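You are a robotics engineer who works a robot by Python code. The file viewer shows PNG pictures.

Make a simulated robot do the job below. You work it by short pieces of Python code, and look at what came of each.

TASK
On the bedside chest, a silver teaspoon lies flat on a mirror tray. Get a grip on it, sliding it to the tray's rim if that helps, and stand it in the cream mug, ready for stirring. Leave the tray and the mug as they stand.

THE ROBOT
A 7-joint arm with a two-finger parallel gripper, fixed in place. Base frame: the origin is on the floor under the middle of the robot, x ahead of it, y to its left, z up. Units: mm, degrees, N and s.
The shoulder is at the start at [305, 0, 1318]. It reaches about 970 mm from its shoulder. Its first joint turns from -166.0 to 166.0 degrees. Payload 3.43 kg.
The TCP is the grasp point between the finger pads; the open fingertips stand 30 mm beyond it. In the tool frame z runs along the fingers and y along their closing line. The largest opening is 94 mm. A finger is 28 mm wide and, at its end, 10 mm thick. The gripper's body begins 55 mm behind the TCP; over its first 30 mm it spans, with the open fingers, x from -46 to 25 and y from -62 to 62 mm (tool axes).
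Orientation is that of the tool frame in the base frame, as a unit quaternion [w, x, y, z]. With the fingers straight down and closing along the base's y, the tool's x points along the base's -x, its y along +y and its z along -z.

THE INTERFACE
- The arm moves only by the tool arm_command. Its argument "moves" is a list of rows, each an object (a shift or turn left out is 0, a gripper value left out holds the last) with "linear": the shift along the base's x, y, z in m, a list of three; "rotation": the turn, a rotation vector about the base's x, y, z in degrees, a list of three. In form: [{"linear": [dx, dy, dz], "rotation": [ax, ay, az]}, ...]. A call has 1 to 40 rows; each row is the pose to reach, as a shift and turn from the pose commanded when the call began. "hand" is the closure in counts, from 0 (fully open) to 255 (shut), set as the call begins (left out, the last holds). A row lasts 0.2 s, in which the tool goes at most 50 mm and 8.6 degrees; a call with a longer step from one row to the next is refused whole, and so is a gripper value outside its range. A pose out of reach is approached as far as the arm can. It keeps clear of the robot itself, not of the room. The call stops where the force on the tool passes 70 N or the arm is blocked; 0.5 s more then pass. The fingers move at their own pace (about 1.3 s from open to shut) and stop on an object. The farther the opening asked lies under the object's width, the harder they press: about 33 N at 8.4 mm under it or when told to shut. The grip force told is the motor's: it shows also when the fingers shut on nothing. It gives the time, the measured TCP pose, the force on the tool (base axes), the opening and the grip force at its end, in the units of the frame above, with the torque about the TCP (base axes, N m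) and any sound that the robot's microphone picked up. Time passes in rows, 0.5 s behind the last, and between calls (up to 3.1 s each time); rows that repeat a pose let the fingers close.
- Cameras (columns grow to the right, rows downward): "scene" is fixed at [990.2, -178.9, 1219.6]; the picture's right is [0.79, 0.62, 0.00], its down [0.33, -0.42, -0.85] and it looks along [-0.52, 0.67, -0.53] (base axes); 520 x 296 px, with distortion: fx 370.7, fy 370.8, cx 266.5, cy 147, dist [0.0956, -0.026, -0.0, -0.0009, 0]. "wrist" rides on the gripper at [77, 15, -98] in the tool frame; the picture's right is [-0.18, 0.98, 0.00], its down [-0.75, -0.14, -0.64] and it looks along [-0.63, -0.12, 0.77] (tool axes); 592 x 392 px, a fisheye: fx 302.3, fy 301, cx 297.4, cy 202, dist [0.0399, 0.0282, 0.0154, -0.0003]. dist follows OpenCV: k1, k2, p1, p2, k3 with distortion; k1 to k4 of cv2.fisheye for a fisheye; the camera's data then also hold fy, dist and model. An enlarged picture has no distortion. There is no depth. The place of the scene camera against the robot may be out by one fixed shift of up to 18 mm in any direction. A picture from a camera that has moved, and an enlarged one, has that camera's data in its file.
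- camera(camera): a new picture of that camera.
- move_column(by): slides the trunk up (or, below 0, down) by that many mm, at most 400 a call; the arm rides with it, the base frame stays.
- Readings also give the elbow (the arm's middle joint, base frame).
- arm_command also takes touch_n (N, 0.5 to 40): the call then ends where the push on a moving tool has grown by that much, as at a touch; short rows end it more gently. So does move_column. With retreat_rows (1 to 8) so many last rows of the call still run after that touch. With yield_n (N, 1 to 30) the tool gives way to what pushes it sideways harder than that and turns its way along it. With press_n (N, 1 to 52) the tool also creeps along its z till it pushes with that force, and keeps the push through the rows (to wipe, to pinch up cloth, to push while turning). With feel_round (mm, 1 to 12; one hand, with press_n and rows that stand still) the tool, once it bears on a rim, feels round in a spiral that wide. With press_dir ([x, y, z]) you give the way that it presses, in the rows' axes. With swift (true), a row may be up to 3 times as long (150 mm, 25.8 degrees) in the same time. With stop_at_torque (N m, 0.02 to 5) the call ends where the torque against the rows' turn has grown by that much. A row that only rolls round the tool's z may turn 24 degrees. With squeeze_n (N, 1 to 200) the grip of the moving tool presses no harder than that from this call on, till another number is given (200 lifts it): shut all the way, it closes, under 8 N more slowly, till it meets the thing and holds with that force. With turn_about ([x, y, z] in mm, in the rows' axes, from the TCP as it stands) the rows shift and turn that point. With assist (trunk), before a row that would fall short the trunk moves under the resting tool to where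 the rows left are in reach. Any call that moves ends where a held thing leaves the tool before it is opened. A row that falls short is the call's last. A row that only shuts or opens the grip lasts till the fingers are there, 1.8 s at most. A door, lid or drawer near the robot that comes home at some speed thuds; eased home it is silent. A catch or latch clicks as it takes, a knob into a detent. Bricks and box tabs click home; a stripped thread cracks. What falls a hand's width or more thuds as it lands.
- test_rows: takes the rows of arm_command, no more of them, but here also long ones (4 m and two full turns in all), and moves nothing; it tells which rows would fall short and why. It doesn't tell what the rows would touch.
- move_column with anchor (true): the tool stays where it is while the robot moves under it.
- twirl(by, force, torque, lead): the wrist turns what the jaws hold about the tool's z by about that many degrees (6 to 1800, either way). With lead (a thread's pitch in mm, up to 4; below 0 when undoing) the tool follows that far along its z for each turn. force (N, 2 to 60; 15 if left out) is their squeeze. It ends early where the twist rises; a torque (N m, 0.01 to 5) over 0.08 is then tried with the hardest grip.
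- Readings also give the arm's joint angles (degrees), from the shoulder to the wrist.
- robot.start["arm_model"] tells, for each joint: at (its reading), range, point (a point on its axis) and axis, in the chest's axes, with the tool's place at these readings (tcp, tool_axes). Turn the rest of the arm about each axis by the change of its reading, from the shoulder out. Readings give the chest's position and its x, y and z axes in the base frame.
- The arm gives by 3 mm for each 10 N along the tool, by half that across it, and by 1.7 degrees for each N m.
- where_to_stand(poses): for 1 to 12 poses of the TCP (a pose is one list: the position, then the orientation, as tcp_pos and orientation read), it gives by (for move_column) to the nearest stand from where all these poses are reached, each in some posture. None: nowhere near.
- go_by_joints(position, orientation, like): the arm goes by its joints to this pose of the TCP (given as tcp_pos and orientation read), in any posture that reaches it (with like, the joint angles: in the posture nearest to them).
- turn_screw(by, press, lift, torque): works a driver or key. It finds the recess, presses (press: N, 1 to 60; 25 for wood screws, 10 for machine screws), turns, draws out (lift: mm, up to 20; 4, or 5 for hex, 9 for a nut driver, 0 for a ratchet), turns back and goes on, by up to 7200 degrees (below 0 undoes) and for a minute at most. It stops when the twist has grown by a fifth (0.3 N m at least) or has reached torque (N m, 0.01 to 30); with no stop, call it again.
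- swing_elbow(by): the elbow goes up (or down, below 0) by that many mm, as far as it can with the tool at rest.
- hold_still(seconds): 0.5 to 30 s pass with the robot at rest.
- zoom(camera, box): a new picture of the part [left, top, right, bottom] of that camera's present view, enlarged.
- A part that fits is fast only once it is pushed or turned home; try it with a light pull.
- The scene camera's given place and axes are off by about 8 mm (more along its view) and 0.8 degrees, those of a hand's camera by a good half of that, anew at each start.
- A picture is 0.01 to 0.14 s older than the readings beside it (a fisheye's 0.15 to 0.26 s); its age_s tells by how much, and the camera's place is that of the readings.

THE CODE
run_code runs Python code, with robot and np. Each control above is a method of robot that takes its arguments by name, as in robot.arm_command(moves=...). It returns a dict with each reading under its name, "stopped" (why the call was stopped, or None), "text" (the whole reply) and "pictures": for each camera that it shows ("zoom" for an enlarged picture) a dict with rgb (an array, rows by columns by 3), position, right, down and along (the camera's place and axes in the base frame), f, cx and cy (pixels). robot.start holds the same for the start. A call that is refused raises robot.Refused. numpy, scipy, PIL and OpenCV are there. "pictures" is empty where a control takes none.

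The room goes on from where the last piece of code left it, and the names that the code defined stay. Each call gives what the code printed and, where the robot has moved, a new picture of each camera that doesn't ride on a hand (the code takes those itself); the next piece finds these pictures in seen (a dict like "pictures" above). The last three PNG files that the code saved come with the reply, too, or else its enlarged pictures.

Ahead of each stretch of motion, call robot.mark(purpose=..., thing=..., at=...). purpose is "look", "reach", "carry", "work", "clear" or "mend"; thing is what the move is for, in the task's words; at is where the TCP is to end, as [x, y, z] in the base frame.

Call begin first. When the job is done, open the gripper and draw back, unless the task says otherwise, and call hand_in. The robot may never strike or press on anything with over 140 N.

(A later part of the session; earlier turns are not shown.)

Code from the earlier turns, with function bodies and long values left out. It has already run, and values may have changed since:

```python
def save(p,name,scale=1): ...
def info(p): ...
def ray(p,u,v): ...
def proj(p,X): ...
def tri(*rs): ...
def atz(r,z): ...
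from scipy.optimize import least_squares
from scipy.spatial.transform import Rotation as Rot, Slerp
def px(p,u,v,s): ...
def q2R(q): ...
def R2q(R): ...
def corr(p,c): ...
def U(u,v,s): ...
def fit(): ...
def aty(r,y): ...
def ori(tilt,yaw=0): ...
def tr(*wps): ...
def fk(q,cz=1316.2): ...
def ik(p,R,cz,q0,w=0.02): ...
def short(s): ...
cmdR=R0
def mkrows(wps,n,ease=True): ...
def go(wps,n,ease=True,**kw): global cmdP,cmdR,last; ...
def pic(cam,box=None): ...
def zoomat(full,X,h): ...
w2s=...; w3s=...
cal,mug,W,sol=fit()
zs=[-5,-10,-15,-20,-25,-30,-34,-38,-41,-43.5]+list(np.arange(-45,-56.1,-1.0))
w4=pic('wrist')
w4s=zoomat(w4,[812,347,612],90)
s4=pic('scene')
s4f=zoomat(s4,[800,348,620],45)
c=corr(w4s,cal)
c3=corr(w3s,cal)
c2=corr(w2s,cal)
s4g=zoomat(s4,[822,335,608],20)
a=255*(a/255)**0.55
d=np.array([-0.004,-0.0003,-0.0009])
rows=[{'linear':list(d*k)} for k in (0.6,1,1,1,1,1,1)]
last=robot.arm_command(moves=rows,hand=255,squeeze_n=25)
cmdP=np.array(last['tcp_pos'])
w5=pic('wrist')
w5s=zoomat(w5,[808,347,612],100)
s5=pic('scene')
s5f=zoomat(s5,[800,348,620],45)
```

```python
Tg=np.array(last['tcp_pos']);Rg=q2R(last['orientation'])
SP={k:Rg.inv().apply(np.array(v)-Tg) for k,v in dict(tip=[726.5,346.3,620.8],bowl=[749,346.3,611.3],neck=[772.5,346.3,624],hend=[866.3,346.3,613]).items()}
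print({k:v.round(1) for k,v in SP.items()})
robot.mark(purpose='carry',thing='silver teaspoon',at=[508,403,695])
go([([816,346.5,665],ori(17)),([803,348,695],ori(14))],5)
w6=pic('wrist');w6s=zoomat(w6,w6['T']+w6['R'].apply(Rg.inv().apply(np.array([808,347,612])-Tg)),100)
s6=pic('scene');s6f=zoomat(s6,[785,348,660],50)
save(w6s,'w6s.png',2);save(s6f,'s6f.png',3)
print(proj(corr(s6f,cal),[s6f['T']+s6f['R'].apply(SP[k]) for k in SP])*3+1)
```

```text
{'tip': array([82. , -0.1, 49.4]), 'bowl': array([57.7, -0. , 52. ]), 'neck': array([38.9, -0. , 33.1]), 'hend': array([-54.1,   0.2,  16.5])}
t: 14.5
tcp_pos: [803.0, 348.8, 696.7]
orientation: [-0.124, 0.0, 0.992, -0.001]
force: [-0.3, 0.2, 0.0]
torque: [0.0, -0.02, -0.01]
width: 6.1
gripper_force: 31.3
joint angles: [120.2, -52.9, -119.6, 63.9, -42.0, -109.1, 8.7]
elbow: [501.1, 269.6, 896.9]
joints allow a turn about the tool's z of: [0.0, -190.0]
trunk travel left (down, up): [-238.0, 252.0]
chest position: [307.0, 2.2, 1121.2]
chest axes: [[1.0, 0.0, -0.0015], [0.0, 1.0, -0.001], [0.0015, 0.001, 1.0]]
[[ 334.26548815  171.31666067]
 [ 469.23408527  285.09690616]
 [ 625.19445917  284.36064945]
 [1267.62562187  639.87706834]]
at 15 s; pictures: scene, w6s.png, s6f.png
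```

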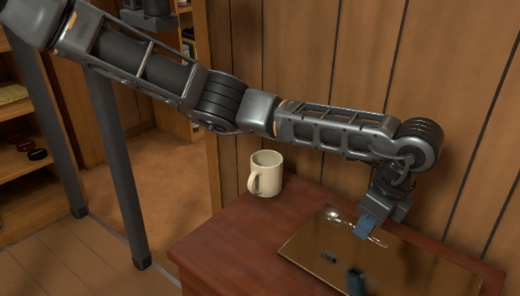

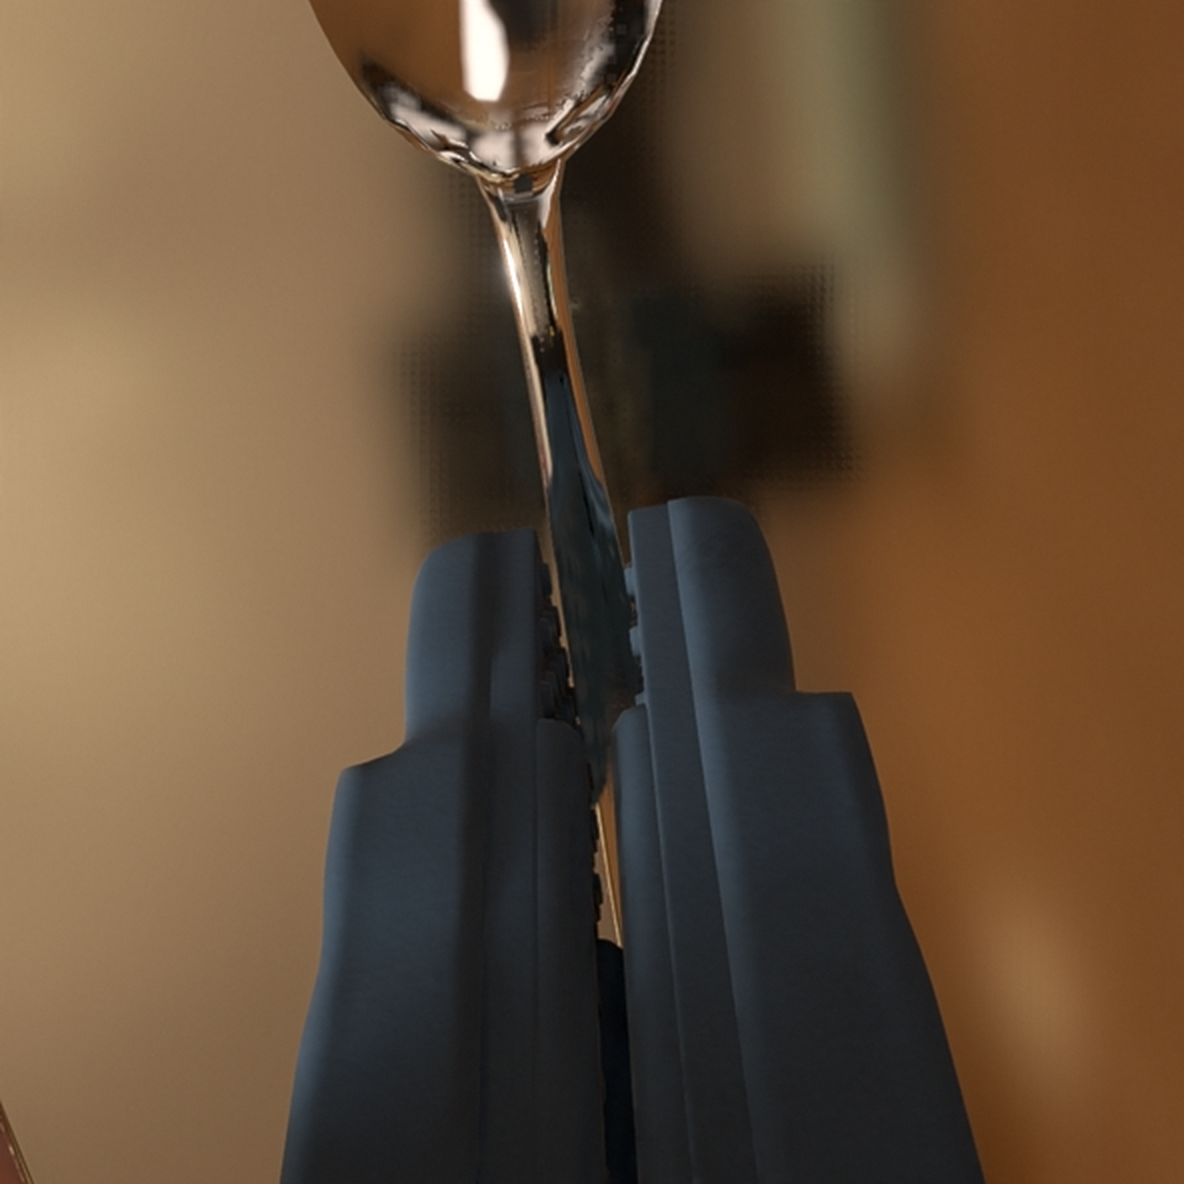

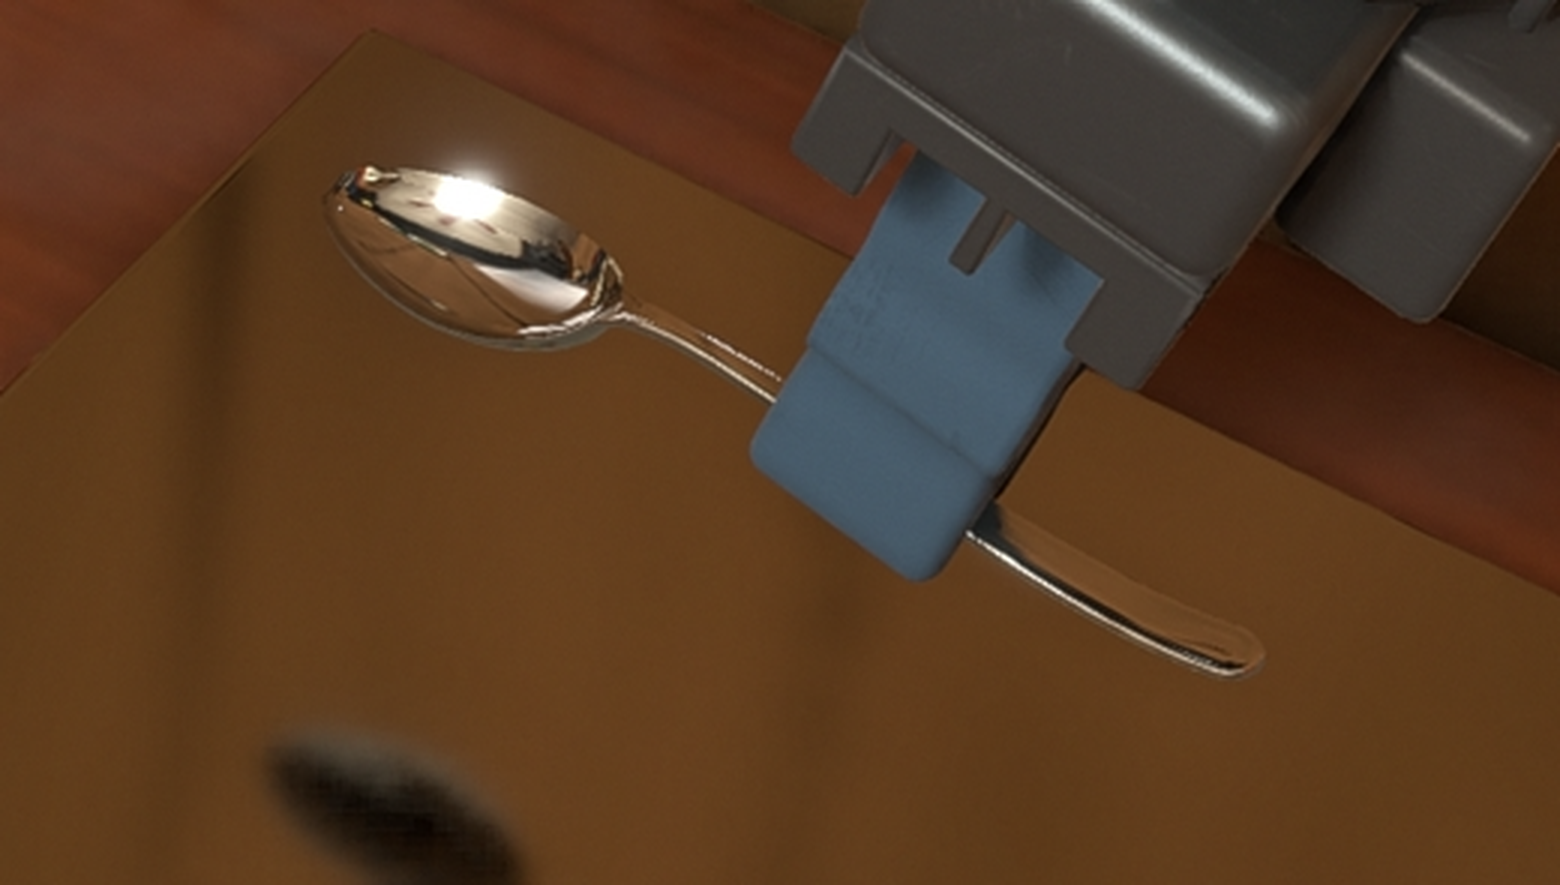

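```python
def hand_pts(op):
    h=op/2+0.8;P=[]
    for z in np.arange(30,-55,-1.0):
        t=10 if z>5 else 15
        for x in (-14,14):
            for y in (h+t,-h-t,h): P.append([x,y,z])
    for x in (-46,25):
        for y in np.linspace(-62,62,13): P.append([x,y,-55]);P.append([x,y,-85])
    return np.array(P)
def spoon_pts():
    P=[]
    for s,h,w in [(0,9.5,3),(5,9.3,8.5),(12,9.3,12),(25,9.5,14),(22,0,0),(46,11,3),(70,8.5,3),(90,4.5,4),(100,2.7,4.2),(105,2,4.4),(110,1.3,4.6),(115,.8,4.8),(120,.3,5),(130,0,5),(140,1,3)]:
        for y in (-w,w): P.append(Rg.inv().apply(np.array([726.5+s,346.3+y,611.3+h])-Tg))
    return np.array(P)
def clr(P,c,zr,ri=36.3,ro=40.3):
    r=np.linalg.norm(P[:,:2]-c,axis=1);dr=np.maximum(np.maximum(ri-r,r-ro),0);dz=np.maximum(P[:,2]-zr,0)
    return np.hypot(dr,dz)
def place(tilt,yaw,off,ztip,c):
    R=ori(tilt,yaw);u=np.array([np.cos(np.radians(yaw)),np.sin(np.radians(yaw))])
    return np.r_[c+off*u,ztip]-R.apply(SP['tip']),R
for tilt in (-40,-42,-44,-46,-48,-50):
    row=[]
    for off in (-32,-30,-28,-26,-24,-22,-20):
        p,R=place(tilt,30,off,692-92,mug[:2])
        row.append((round(float(clr(p+R.apply(hand_pts(13)),mug[:2],692).min()),1),round(float(clr(p+R.apply(spoon_pts()),mug[:2],692).min()),1)))
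    print(tilt,row)
YAW=30
pH,RH=place(-45,YAW,-24,725,mug[:2]);print(pH)
wp=[([750,354,755],ori(2,5)),([640,378,812],ori(-24,18)),(pH,RH)]
rows=mkrows(wp,16);print(robot.test_rows(moves=rows)['text'])
q=np.array(last['joint angles'])
for r in rows:
    p=cmdP+np.array(r['linear'])*1000;R=Rot.from_rotvec(r['rotation'],degrees=True)*cmdR
    q,e=ik(p,R,1121.2,q);J=fk(q,1121.2)[2]
    print(p.round(0),'tip',(p+R.apply(SP['tip'])).round(0),'cam',(p+R.apply([77,15,-98])).round(0),'el',J[3].round(0),'wr',J[5].round(0),q.round(0))
pF,RF=place(-45,YAW,-28,598,mug[:2])
print(robot.test_rows(moves=mkrows(wp+[(pF,RF)],30))['text'])
q,e=ik(pF,RF,1121.2,q);J=fk(q,1121.2)[2];print(pF,pF+RF.apply([77,15,-98]),J[3],J[5])
```

```text
-40 [(2.4, 0.0), (0.7, 0.0), (0.0, 0.0), (0.0, 0.0), (0.0, 0.0), (0.0, 0.0), (0.0, 0.4)]
-42 [(3.3, 2.1), (3.0, 1.9), (1.3, 0.0), (0.0, 0.0), (0.0, 0.0), (0.0, 0.0), (0.0, 0.0)]
-44 [(1.4, 4.2), (2.6, 4.7), (3.7, 3.1), (2.0, 1.2), (0.2, 0.0), (0.0, 0.0), (0.0, 0.0)]
-46 [(0.0, 4.2), (0.8, 6.1), (2.0, 6.7), (3.2, 4.8), (2.7, 3.2), (1.0, 2.1), (0.0, 1.3)]
-48 [(0.0, 4.2), (0.0, 6.1), (0.3, 8.1), (1.2, 8.6), (2.4, 7.0), (3.5, 5.5), (1.8, 4.4)]
-50 [(0.0, 4.2), (0.0, 6.1), (0.0, 8.1), (0.0, 10.1), (0.4, 10.8), (1.6, 9.2), (2.7, 7.7)]
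[510.73685981 405.29687059 817.93518337]
every row is in reach
[797. 348. 703.] tip [706. 348. 673.] cam [744. 363. 816.] el [492. 272. 889.] wr [842. 349. 903.] [ 118.  -52. -120.   67.  -42. -109.    8.]
[788. 349. 715.] tip [699. 347. 682.] cam [731. 363. 825.] el [476. 276. 883.] wr [827. 350. 916.] [ 116.  -51. -120.   72.  -42. -111.    7.]
[776. 351. 730.] tip [688. 347. 692.] cam [713. 363. 837.] el [458. 280. 874.] wr [805. 352. 933.] [ 112.  -49. -121.   78.  -41. -112.    5.]
[761. 352. 746.] tip [676. 347. 703.] cam [691. 363. 849.] el [436. 282. 864.] wr [777. 353. 950.] [ 109.  -47. -121.   85.  -41. -113.    4.]
[743. 355. 760.] tip [661. 347. 711.] cam [666. 362. 859.] el [412. 281. 852.] wr [744. 355. 965.] [ 104.  -45. -122.   92.  -41. -114.    3.]
[722. 359. 776.] tip [645. 348. 720.] cam [636. 362. 867.] el [386. 275. 838.] wr [706. 357. 980.] [ 100.  -42. -123.   99.  -40. -113.    2.]
[700. 364. 790.] tip [629. 350. 727.] cam [605. 361. 873.] el [360. 265. 823.] wr [663. 357. 992.] [  95.  -39. -124.  106.  -39. -113.    1.]
[675. 370. 803.] tip [612. 354. 732.] cam [573. 360. 875.] el [336. 250. 806.] wr [ 620.  355. 1000.] [  90.  -35. -125.  112.  -37. -111.    2.]
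[650. 376. 811.] tip [595. 359. 734.] cam [542. 359. 873.] el [314. 229. 789.] wr [ 577.  353. 1001.] [  84.  -31. -125.  118.  -36. -109.    3.]
[624. 381. 813.] tip [576. 364. 732.] cam [512. 358. 866.] el [297. 202. 772.] wr [536. 350. 996.] [  79.  -27. -126.  122.  -34. -107.    6.]
[598. 387. 815.] tip [558. 370. 730.] cam [484. 357. 858.] el [287. 173. 757.] wr [499. 347. 990.] [  74.  -22. -126.  125.  -33. -105.   10.]
[574. 392. 816.] tip [540. 376. 729.] cam [459. 356. 851.] el [283. 145. 746.] wr [465. 343. 983.] [  69.  -18. -128.  128.  -33. -103.   14.]
[552. 397. 817.] tip [523. 382. 727.] cam [437. 356. 845.] el [283. 121. 737.] wr [437. 340. 977.] [  65.  -14. -129.  130.  -33. -101.   18.]
[534. 400. 818.] tip [509. 387. 726.] cam [419. 356. 840.] el [285. 102. 731.] wr [414. 337. 971.] [  62.  -11. -130.  131.  -33. -100.   21.]
[520. 403. 818.] tip [498. 391. 726.] cam [405. 356. 836.] el [288.  88. 728.] wr [397. 334. 966.] [  60.   -9. -132.  132.  -34.  -99.   23.]
[511. 405. 818.] tip [491. 394. 725.] cam [396. 356. 833.] el [290.  80. 726.] wr [385. 333. 963.] [  59.   -7. -133.  133.  -34.  -98.   25.]
every row is in reach
[507.2727582  403.29687059 690.93518337] [392.60758195 354.4154083  705.78442577] [339.23224995  -6.21391979 719.10749829] [381.76697087 330.92191434 835.97174951]
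at 15 s; pictures: scene
```

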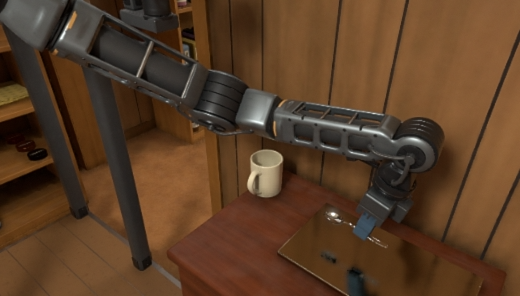

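```python
TILT=-46
pH,RH=place(TILT,YAW,-24,722,mug[:2]);print(pH)
wp=[([750,354,752],ori(1,5)),([640,378,810],ori(-25,18)),(pH,RH)]
t=robot.test_rows(moves=mkrows(wp,17))['text'];print(t)
if t.startswith('every'):
    robot.mark(purpose='carry',thing='silver teaspoon',at=[509,404,694])
    go(wp,17)
    w7=pic('wrist');s7=pic('scene');s7f=zoomat(s7,[512,405,745],70)
    w7m=zoomat(w7,[512,405,700],110)
    save(w7,'w7.png',2);save(s7f,'s7f.png',3);save(w7m,'w7m.png',2)
    print(proj(corr(s7f,cal),[s7f['T']+s7f['R'].apply(v) for v in list(SP.values())+[[14,-13,30],[-14,-13,30]]])*3+1)
```

```text
[509.32917449 404.48414309 815.32351071]
every row is in reach
t: 18.4
tcp_pos: [508.2, 403.5, 815.4]
orientation: [0.377, -0.24, 0.889, 0.102]
force: [-0.8, 0.0, -0.4]
torque: [-0.01, -0.01, -0.03]
width: 6.2
gripper_force: 31.6
joint angles: [28.3, -28.3, -90.3, 133.2, -42.2, -81.5, 6.3]
elbow: [156.8, 122.9, 771.1]
joints allow a turn about the tool's z of: [30.0, -200.0]
trunk travel left (down, up): [-238.0, 252.0]
chest position: [306.6, 2.2, 1122.7]
chest axes: [[1.0, 0.0, -0.001], [0.0, 1.0, -0.0008], [0.001, 0.0008, 1.0]]
[[ 678.18600161  526.34053336]
 [ 758.65805742  474.81818741]
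 [ 756.32405627  373.4886864 ]
 [1002.47227588   72.34477047]
 [ 816.17974221  329.19073847]
 [ 906.68608664  254.37135938]]
at 18 s; pictures: scene, w7.png, s7f.png, w7m.png
```

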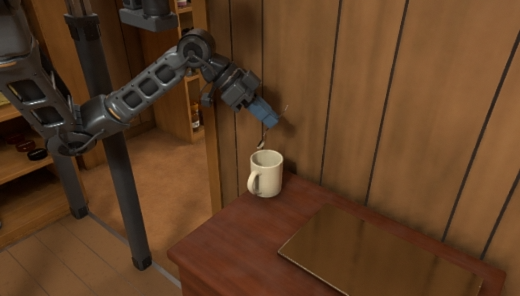

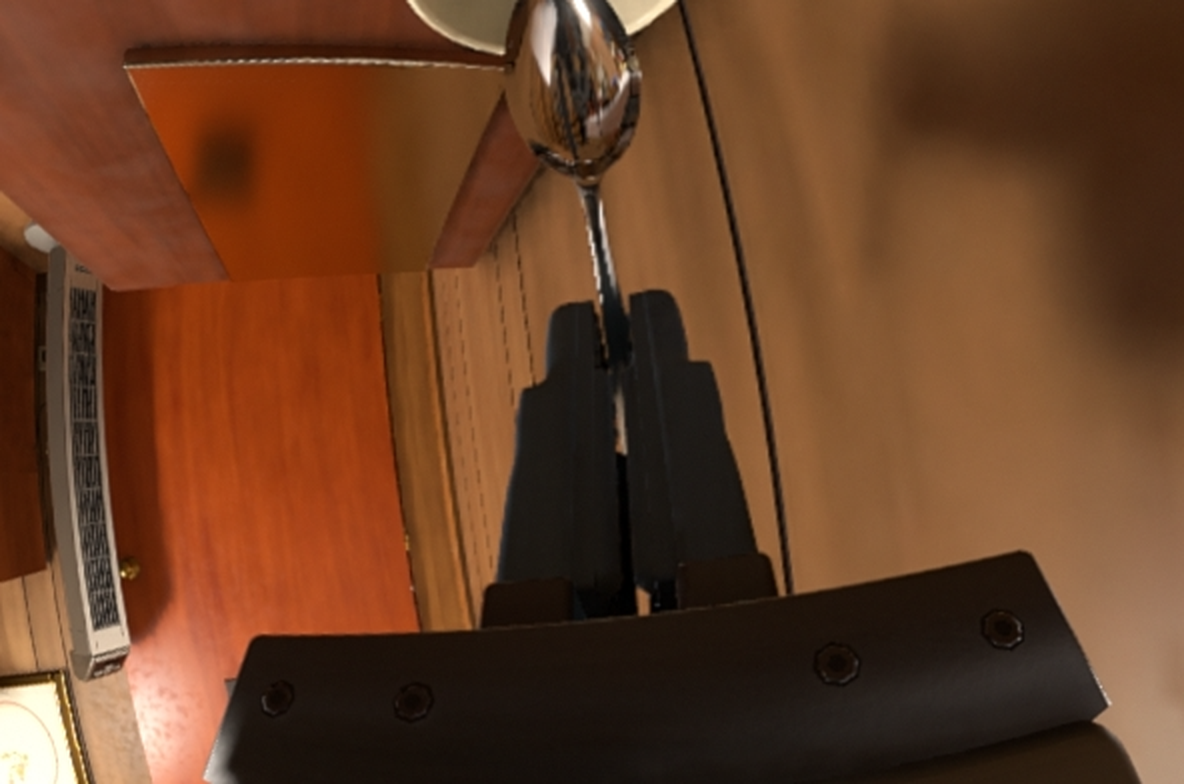

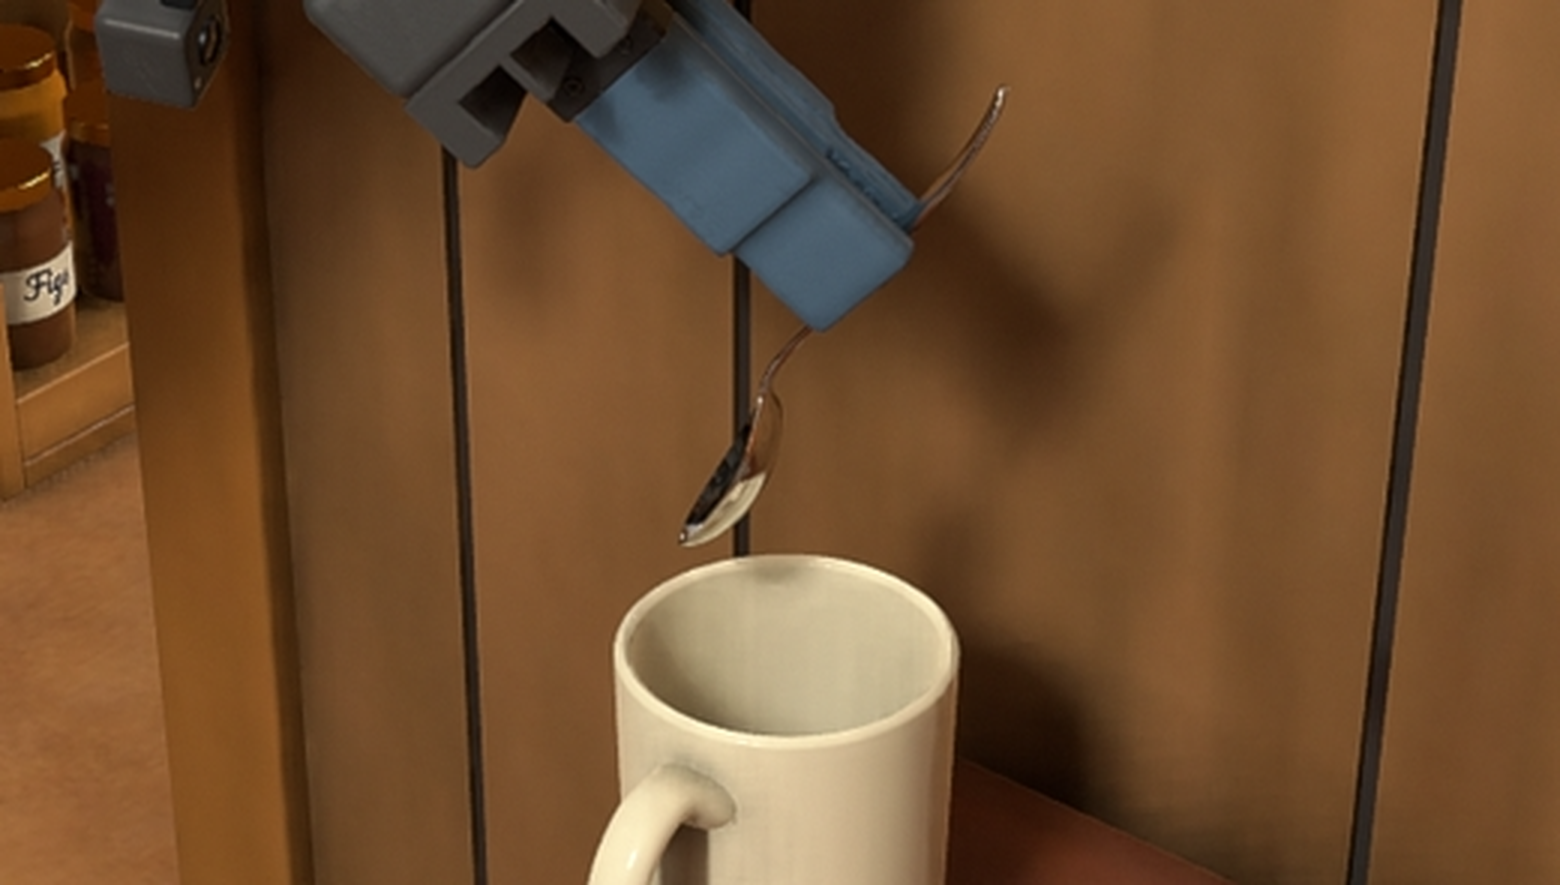

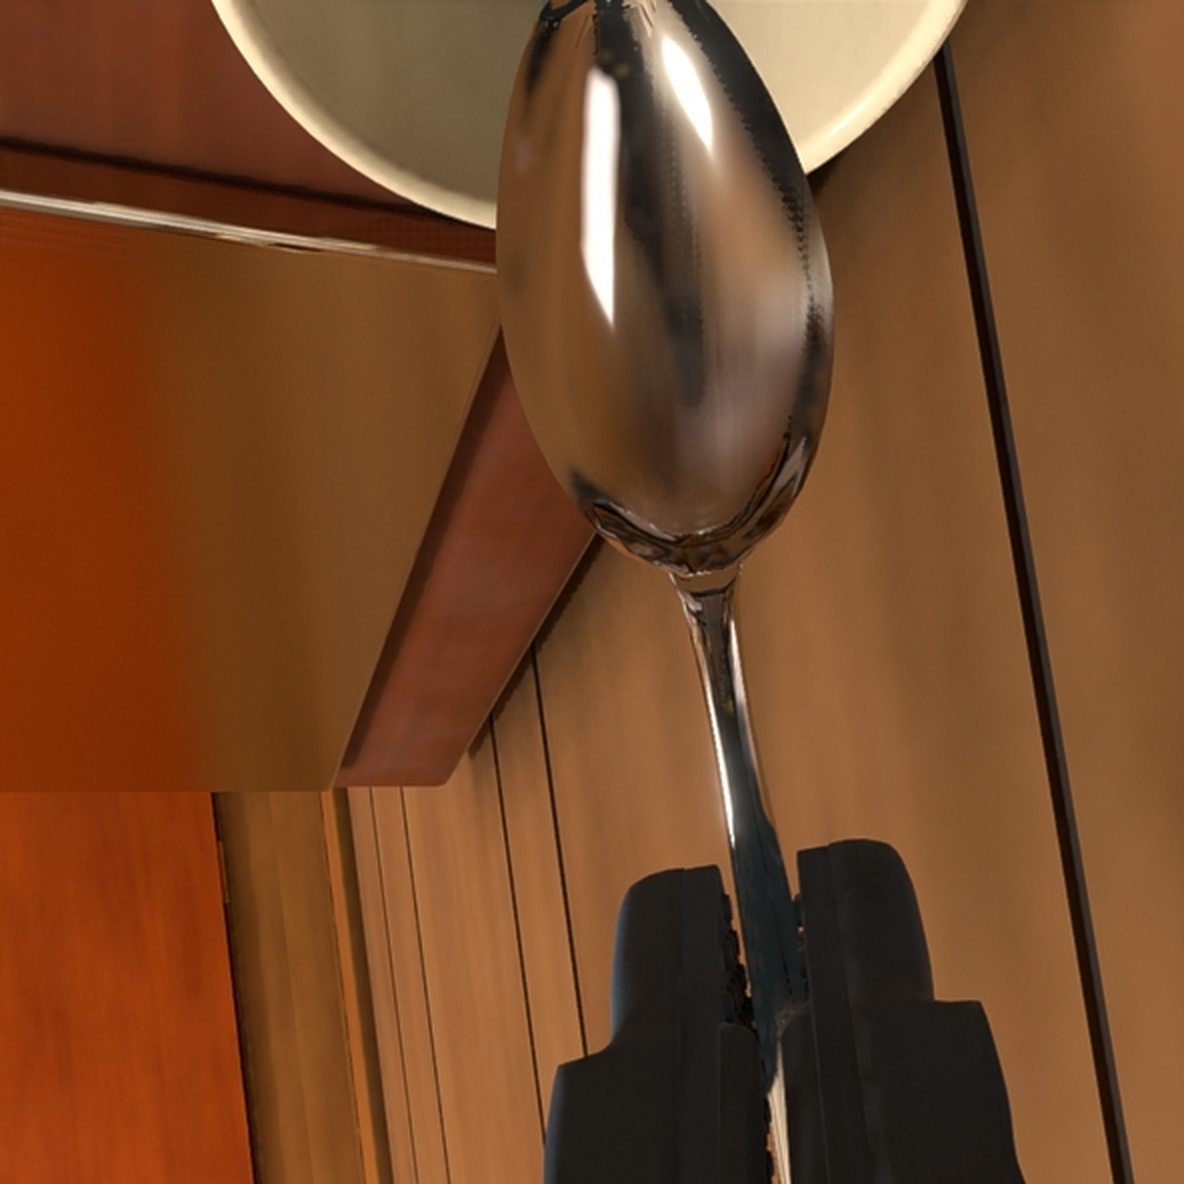

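```python
def intool(p,u,v,s,y=0):
    o,d=ray(corr(p,cal),*U(u,v,s));o=p['R'].inv().apply(o-p['T']);d=p['R'].inv().apply(d);return o+d*(y-o[1])/d[1]
print('tip',intool(s7f,681,543,3),'hend',intool(s7f,1004,86,3),'neck',intool(s7f,766,390,3),'corner',intool(s7f,820,333,3,-13),intool(s7f,911,256,3,-13))
c=corr(w7m,cal)
rp=[(212,0),(270,88),(350,165),(430,208),(490,227),(815,170),(880,118),(935,55),(966,0)]
for z in (689,691,693,695):
    P=np.array([atz(ray(c,*U(u,v,2)),z)[:2] for u,v in rp])
    s=least_squares(lambda x:np.linalg.norm(P-x,axis=1)-40.3,mug[:2]);print(z,s.x.round(1),s.fun.round(1))
print(proj(c,[W['trayB']])*2, proj(corr(w7,cal),[W['trayA']])*2)
o,d=ray(c,*U(706,585,2));o=w7m['R'].inv().apply(o-w7m['T']);d=w7m['R'].inv().apply(d);print('neck by wrist',o+d*(35.5-o[2])/d[2])
o,d=ray(c,*U(664,285,2));o=w7m['R'].inv().apply(o-w7m['T']);d=w7m['R'].inv().apply(d);print('bowl mid by wrist',o+d*(43-o[2])/d[2])
```

```text
tip [84.83536874  0.         53.00403354] hend [-52.22775043   0.          18.9403369 ] neck [40.27982315  0.         37.4840751 ] corner [ 13.97209972 -13.          31.21069269] [-14.49785873 -13.          30.88557014]
689 [519.2 409.2] [ 1.3  0.3  0.1 -0.3 -0.4  0.   0.2  0.6  0.6]
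691 [516.6 408.1] [ 0.8  0.1 -0.  -0.2 -0.2  0.1  0.1  0.3  0.1]
693 [513.9 406.9] [ 0.1 -0.2 -0.   0.  -0.   0.2  0.1  0.  -0.3]
695 [511.3 405.8] [-0.3 -0.5 -0.   0.1  0.3  0.3 -0.1 -0.2 -0.7]
[[516.27604116 256.87399121]] [[125.76825384  57.15046777]]
neck by wrist [36.89994724  0.99476718 35.5       ]
bowl mid by wrist [59.48031204  1.75579814 43.        ]
at 18 s; pictures: none, as the robot has not moved
```

```python
SP['tip']=np.array([85,1.5,53.])
wp=[([508.3,403.6,716],RH)]
t=robot.test_rows(moves=mkrows(wp,8))['text'];print(t)
if t.startswith('every'):
    robot.mark(purpose='carry',thing='silver teaspoon',at=[508,403,700])
    go(wp,8)
    w8=pic('wrist');s8=pic('scene');s8f=zoomat(s8,[512,405,685],55)
    w8m=zoomat(w8,[512,405,692],135)
    save(s8f,'s8f.png',3);save(w8m,'w8m.png',2)
```

```text
every row is in reach
t: 20.4
tcp_pos: [506.7, 403.4, 717.0]
orientation: [0.377, -0.239, 0.889, 0.101]
force: [0.1, -0.1, 0.7]
torque: [0.01, -0.03, 0.03]
width: 6.2
gripper_force: 31.1
joint angles: [12.3, -25.9, -70.9, 124.2, -38.6, -68.4, 15.4]
elbow: [150.9, 72.2, 755.1]
joints allow a turn about the tool's z of: [50.0, -200.0]
trunk travel left (down, up): [-238.0, 252.0]
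chest position: [306.4, 0.9, 1120.2]
chest axes: [[1.0, 0.0, -0.001], [0.0, 1.0, -0.0007], [0.001, 0.0007, 1.0]]
at 20 s; pictures: scene, s8f.png, w8m.png
```

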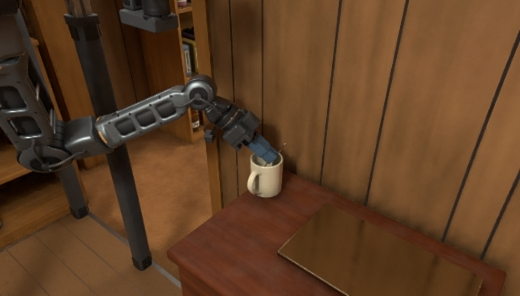

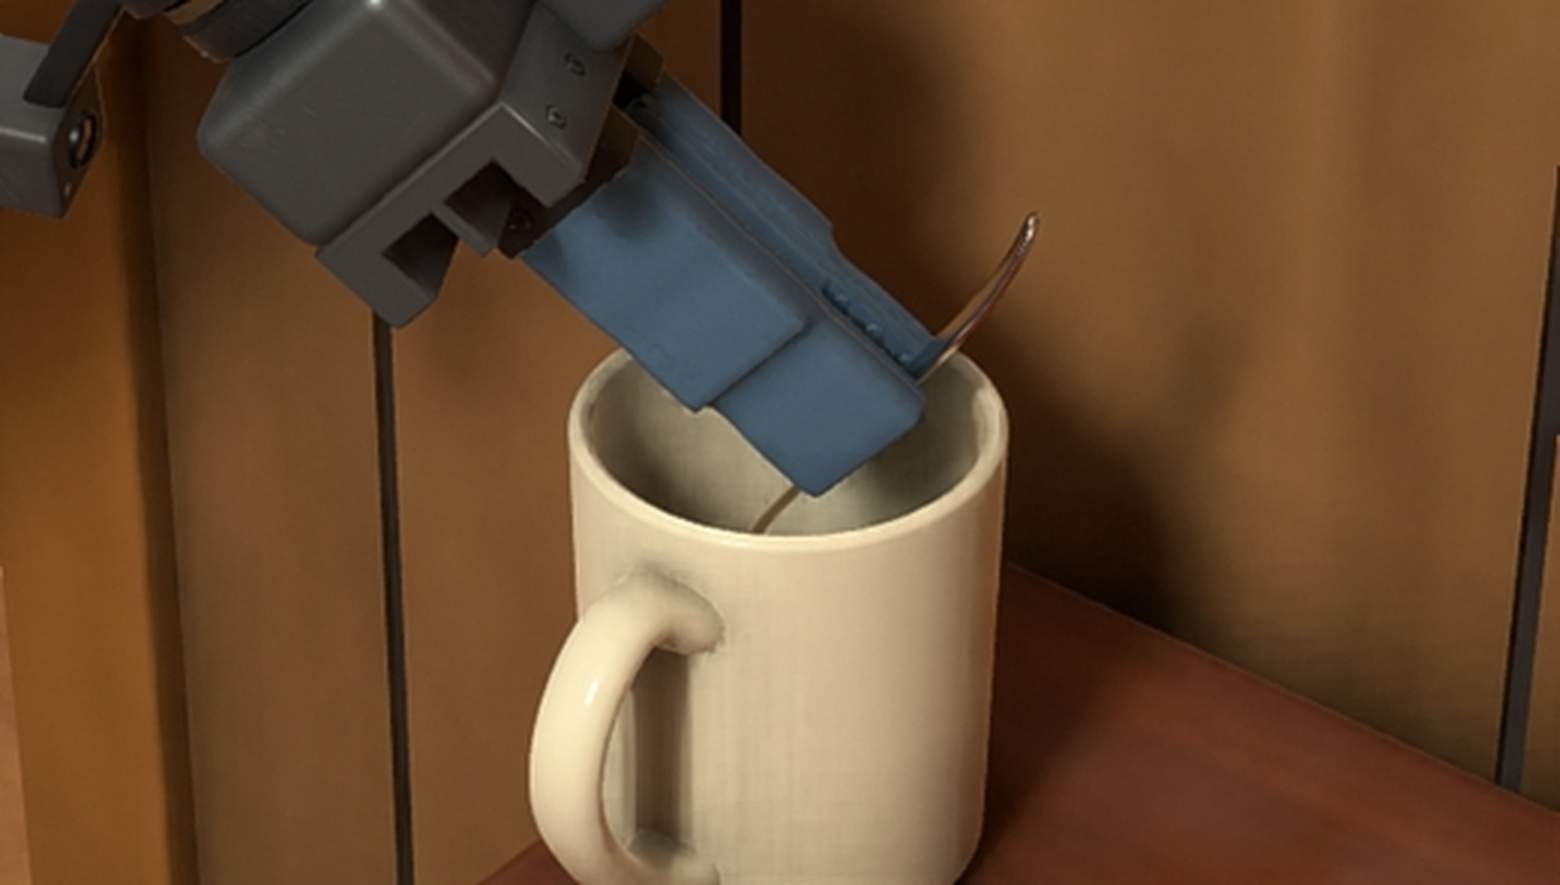

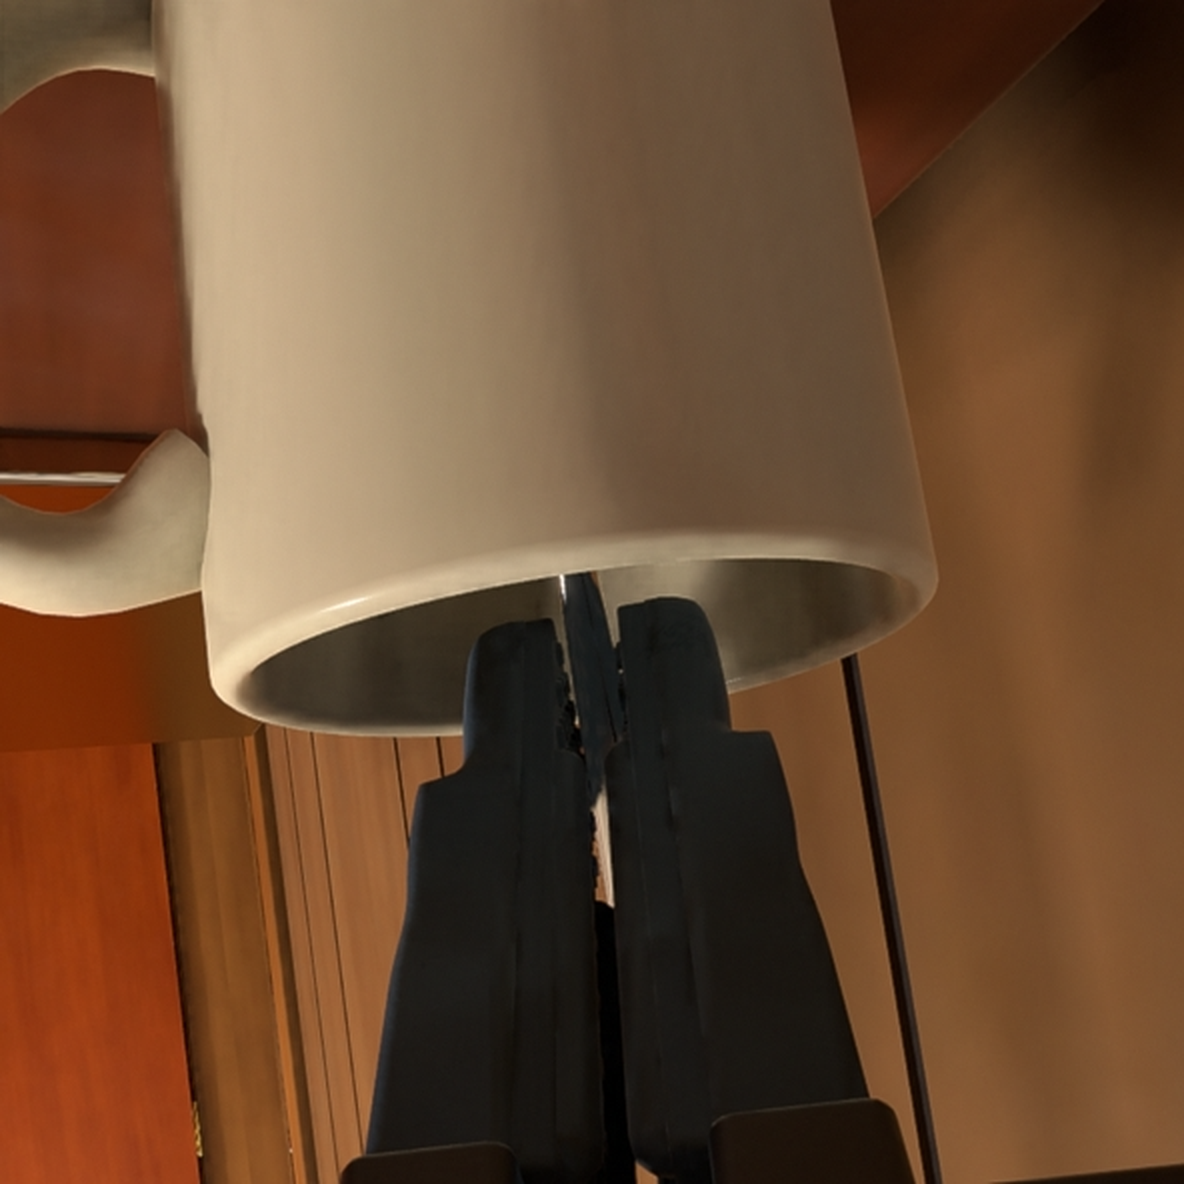

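```python
c=corr(w8m,cal)
sil=[(212,683),(222,703),(260,722),(330,733),(450,736),(740,691),(850,656),(910,622),(934,597),(938,578)]
inn=[(300,642),(400,608),(500,586),(650,563),(760,558),(850,565)]
th=np.radians(np.arange(0,360,0.25))
def res(x):
    C=np.c_[x[0]+38.3*np.cos(th),x[1]+38.3*np.sin(th),np.full_like(th,x[2]-2)]
    r=[]
    for u,v in sil+inn:
        o,d=ray(c,*U(u,v,2));r.append(np.linalg.norm(np.cross(C-o,d),axis=1).min()-2)
    return r
s=least_squares(res,[512,406,694]);print(s.x.round(1),np.round(s.fun,1))
m2=s.x
Tn=np.array(last['tcp_pos']);Rn=q2R(last['orientation'])
u=np.array([np.cos(np.radians(YAW)),np.sin(np.radians(YAW)),0]);v=np.array([-u[1],u[0],0])
for nm,P in (('tip',SP['tip']),('far corner',[-14,0,30]),('low corner',[14,0,30])):
    X=Tn+Rn.apply(P)-m2;print(nm,round(X@u,1),round(X@v,1),round(X[2],1))
for dz in (-12,-16,-20):
    print(dz,[(du,round(float(clr(Tn+du*u+[0,0,dz]+Rn.apply(hand_pts(13)),m2[:2],m2[2]).min()),1)) for du in (-2,-1,0,1,2,3)])
```

```text
[516.5 405.4 694.1] [ 0.1  0.2 -0.1 -0.4 -0.1 -0.3 -0.1 -0.1  0.2  0.1  0.   0.2  0.3  0.1  0.1  0.1]
tip -30.5 4.6 -75.0
far corner 21.8 3.2 12.1
low corner 2.3 3.2 -8.0
-12 [(-2, 3.1), (-1, 3.6), (0, 4.1), (1, 4.7), (2, 4.9), (3, 4.1)]
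-16 [(-2, 0.8), (-1, 1.4), (0, 1.9), (1, 2.5), (2, 3.0), (3, 3.6)]
-20 [(-2, 0.0), (-1, 0.0), (0, 0.0), (1, 0.3), (2, 0.7), (3, 1.3)]
at 20 s; pictures: none, as the robot has not moved
```

```python
robot.mark(purpose='carry',thing='silver teaspoon',at=[508,401,700])
dxy=0.5*u-2.5*v
zs=[-2,-4,-6,-8,-9.5,-11,-12,-13,-14,-15,-16,-17]
rows=[{'linear':[float(a) for a in (dxy*min(1,-z/8)+[0,0,z])/1000]} for z in zs]
last=robot.arm_command(moves=rows,touch_n=1.5);print(last['text'])
cmdP=np.array(last['tcp_pos'])
w9=pic('wrist');s9=pic('scene');s9f=zoomat(s9,[512,405,685],55)
w9m=zoomat(w9,[512,405,692],135)
save(s9f,'s9f.png',3);save(w9m,'w9m.png',2)
```

```text
t: 23.3
tcp_pos: [509.5, 401.3, 702.2]
orientation: [0.377, -0.239, 0.889, 0.101]
force: [0.6, -0.5, 0.5]
torque: [0.0, -0.01, 0.02]
width: 6.1
gripper_force: 31.1
joint angles: [11.2, -25.9, -68.7, 122.6, -38.0, -66.2, 16.0]
elbow: [153.0, 69.4, 753.4]
joints allow a turn about the tool's z of: [50.0, -210.0]
trunk travel left (down, up): [-237.0, 253.0]
chest position: [306.4, 0.9, 1120.2]
chest axes: [[1.0, 0.0, -0.001], [0.0, 1.0, -0.0007], [0.001, 0.0007, 1.0]]
stopped in row 12: the force on the tool changed by as much as was asked; the commanded pose now lies on the row's line, as far along as the tool got
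at 23 s; pictures: scene, s9f.png, w9m.png
```

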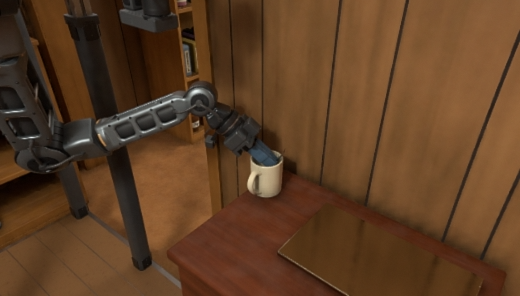

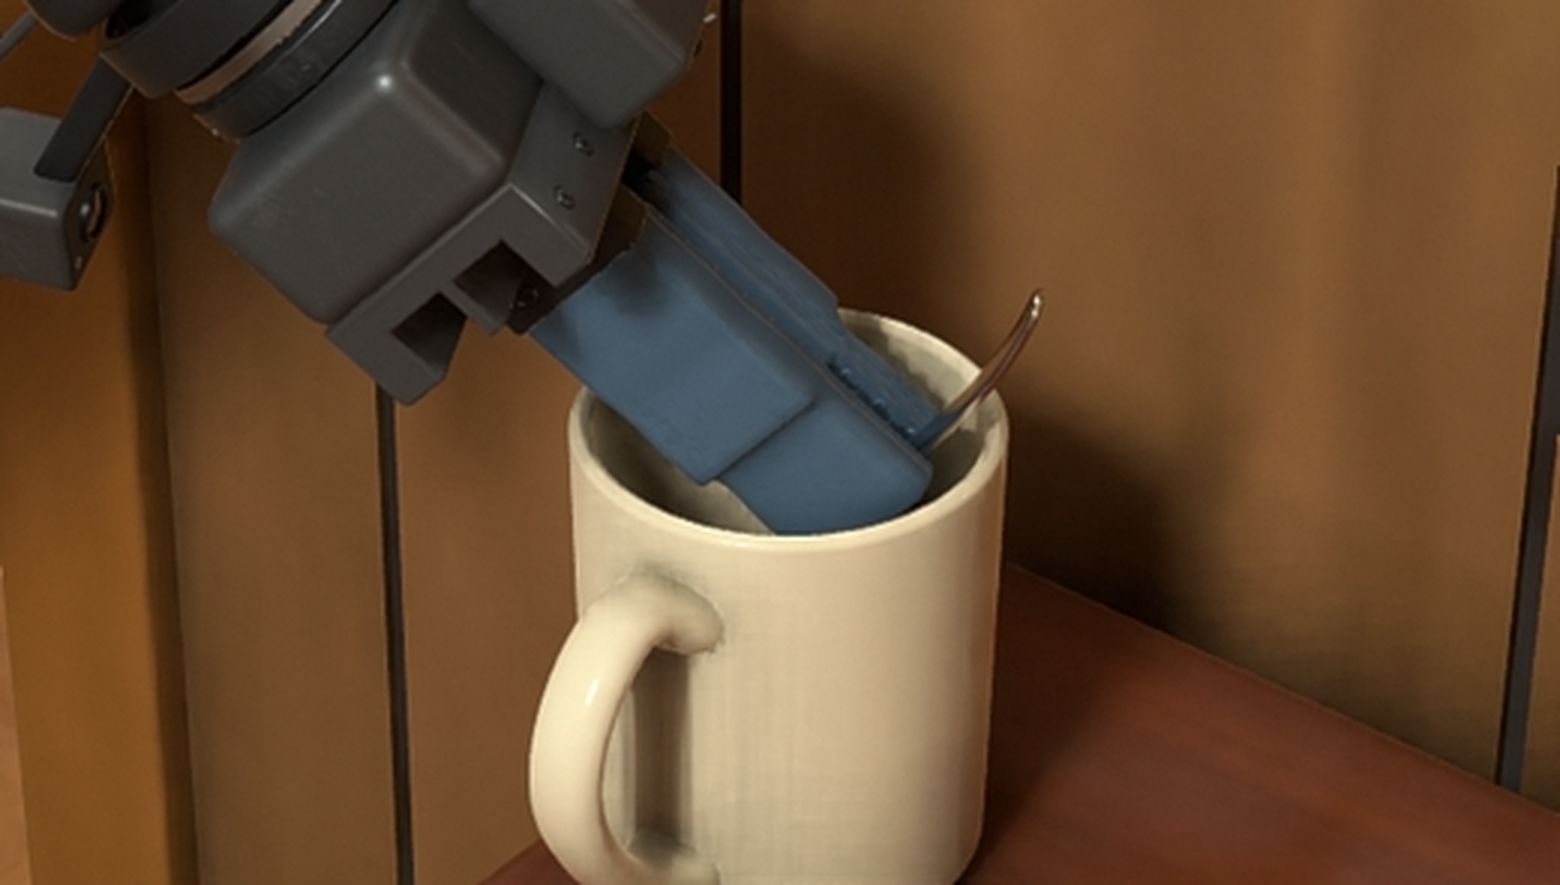

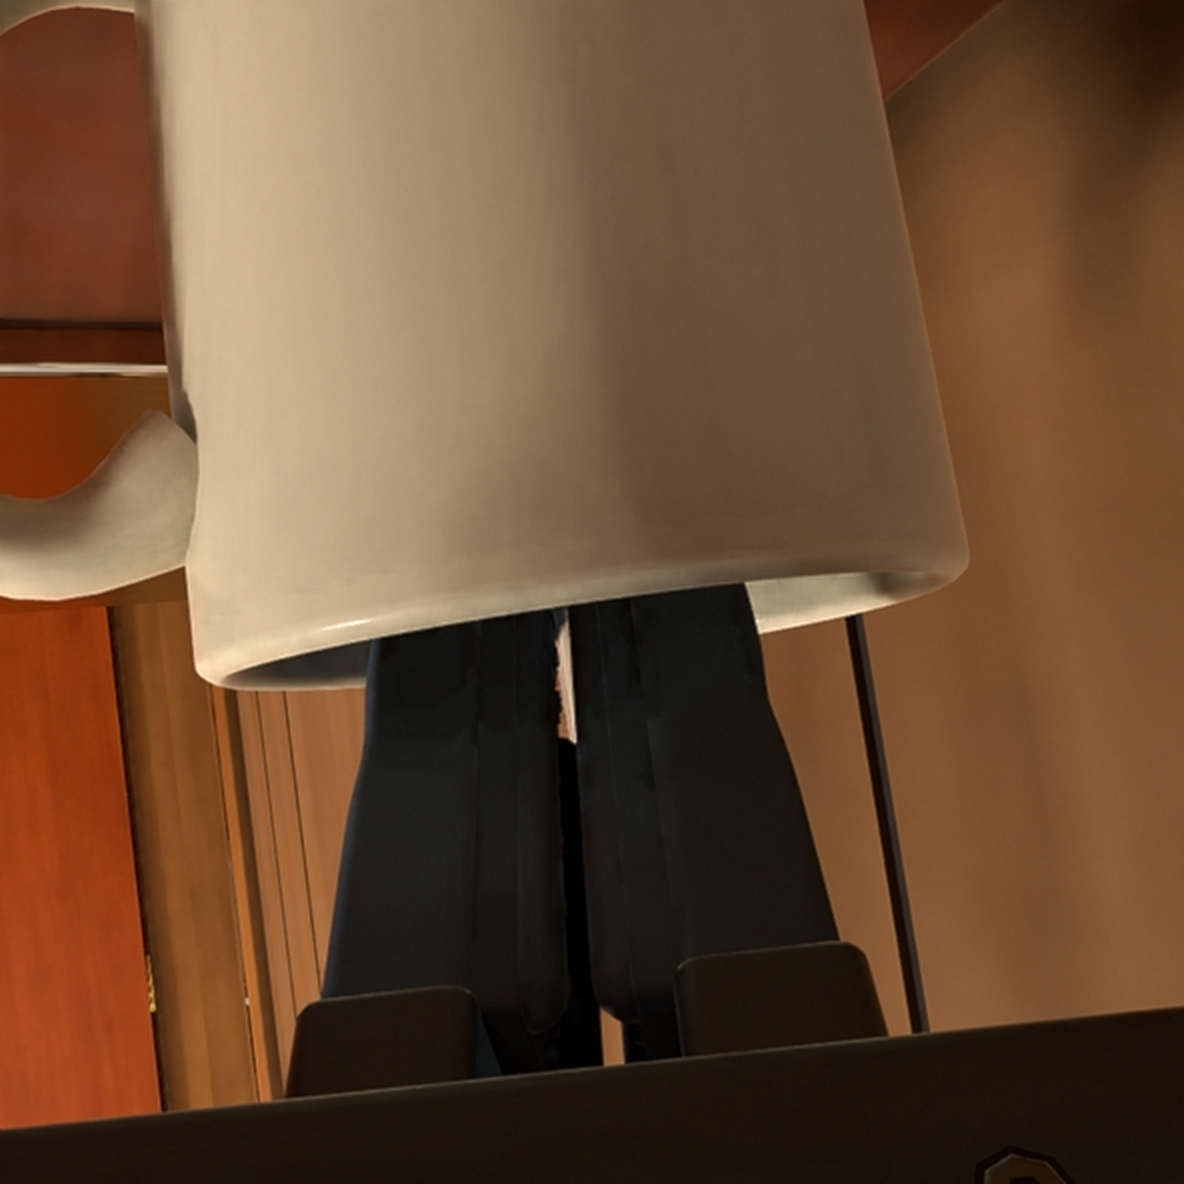

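```python
pOut=cmdP-85*u+[0,0,115]
robot.mark(purpose='clear',thing='silver teaspoon',at=[float(a) for a in pOut.round()])
last=robot.arm_command(moves=[{'linear':[0,0,0]}],hand=220);print(last['text'])
s10f=zoomat(s9,[512,405,685],55);save(s10f,'s10f.png',3)
print(robot.test_rows(moves=mkrows([(pOut,RH)],8))['text'])
```

```text
t: 23.8
tcp_pos: [509.4, 401.2, 702.6]
orientation: [0.376, -0.24, 0.889, 0.101]
force: [0.3, 0.5, -0.4]
mean force: [0.3, -0.3, -0.38]
torque: [0.02, -0.04, 0.04]
width: 13.3
gripper_force: 0.0
joint angles: [11.2, -25.9, -68.8, 122.7, -38.0, -66.3, 16.0]
elbow: [153.0, 69.4, 753.4]
joints allow a turn about the tool's z of: [50.0, -210.0]
trunk travel left (down, up): [-237.0, 253.0]
chest position: [306.4, 0.9, 1120.2]
chest axes: [[1.0, 0.0, -0.001], [0.0, 1.0, -0.0007], [0.001, 0.0007, 1.0]]
every row is in reach
at 24 s; pictures: scene, s10f.png
```

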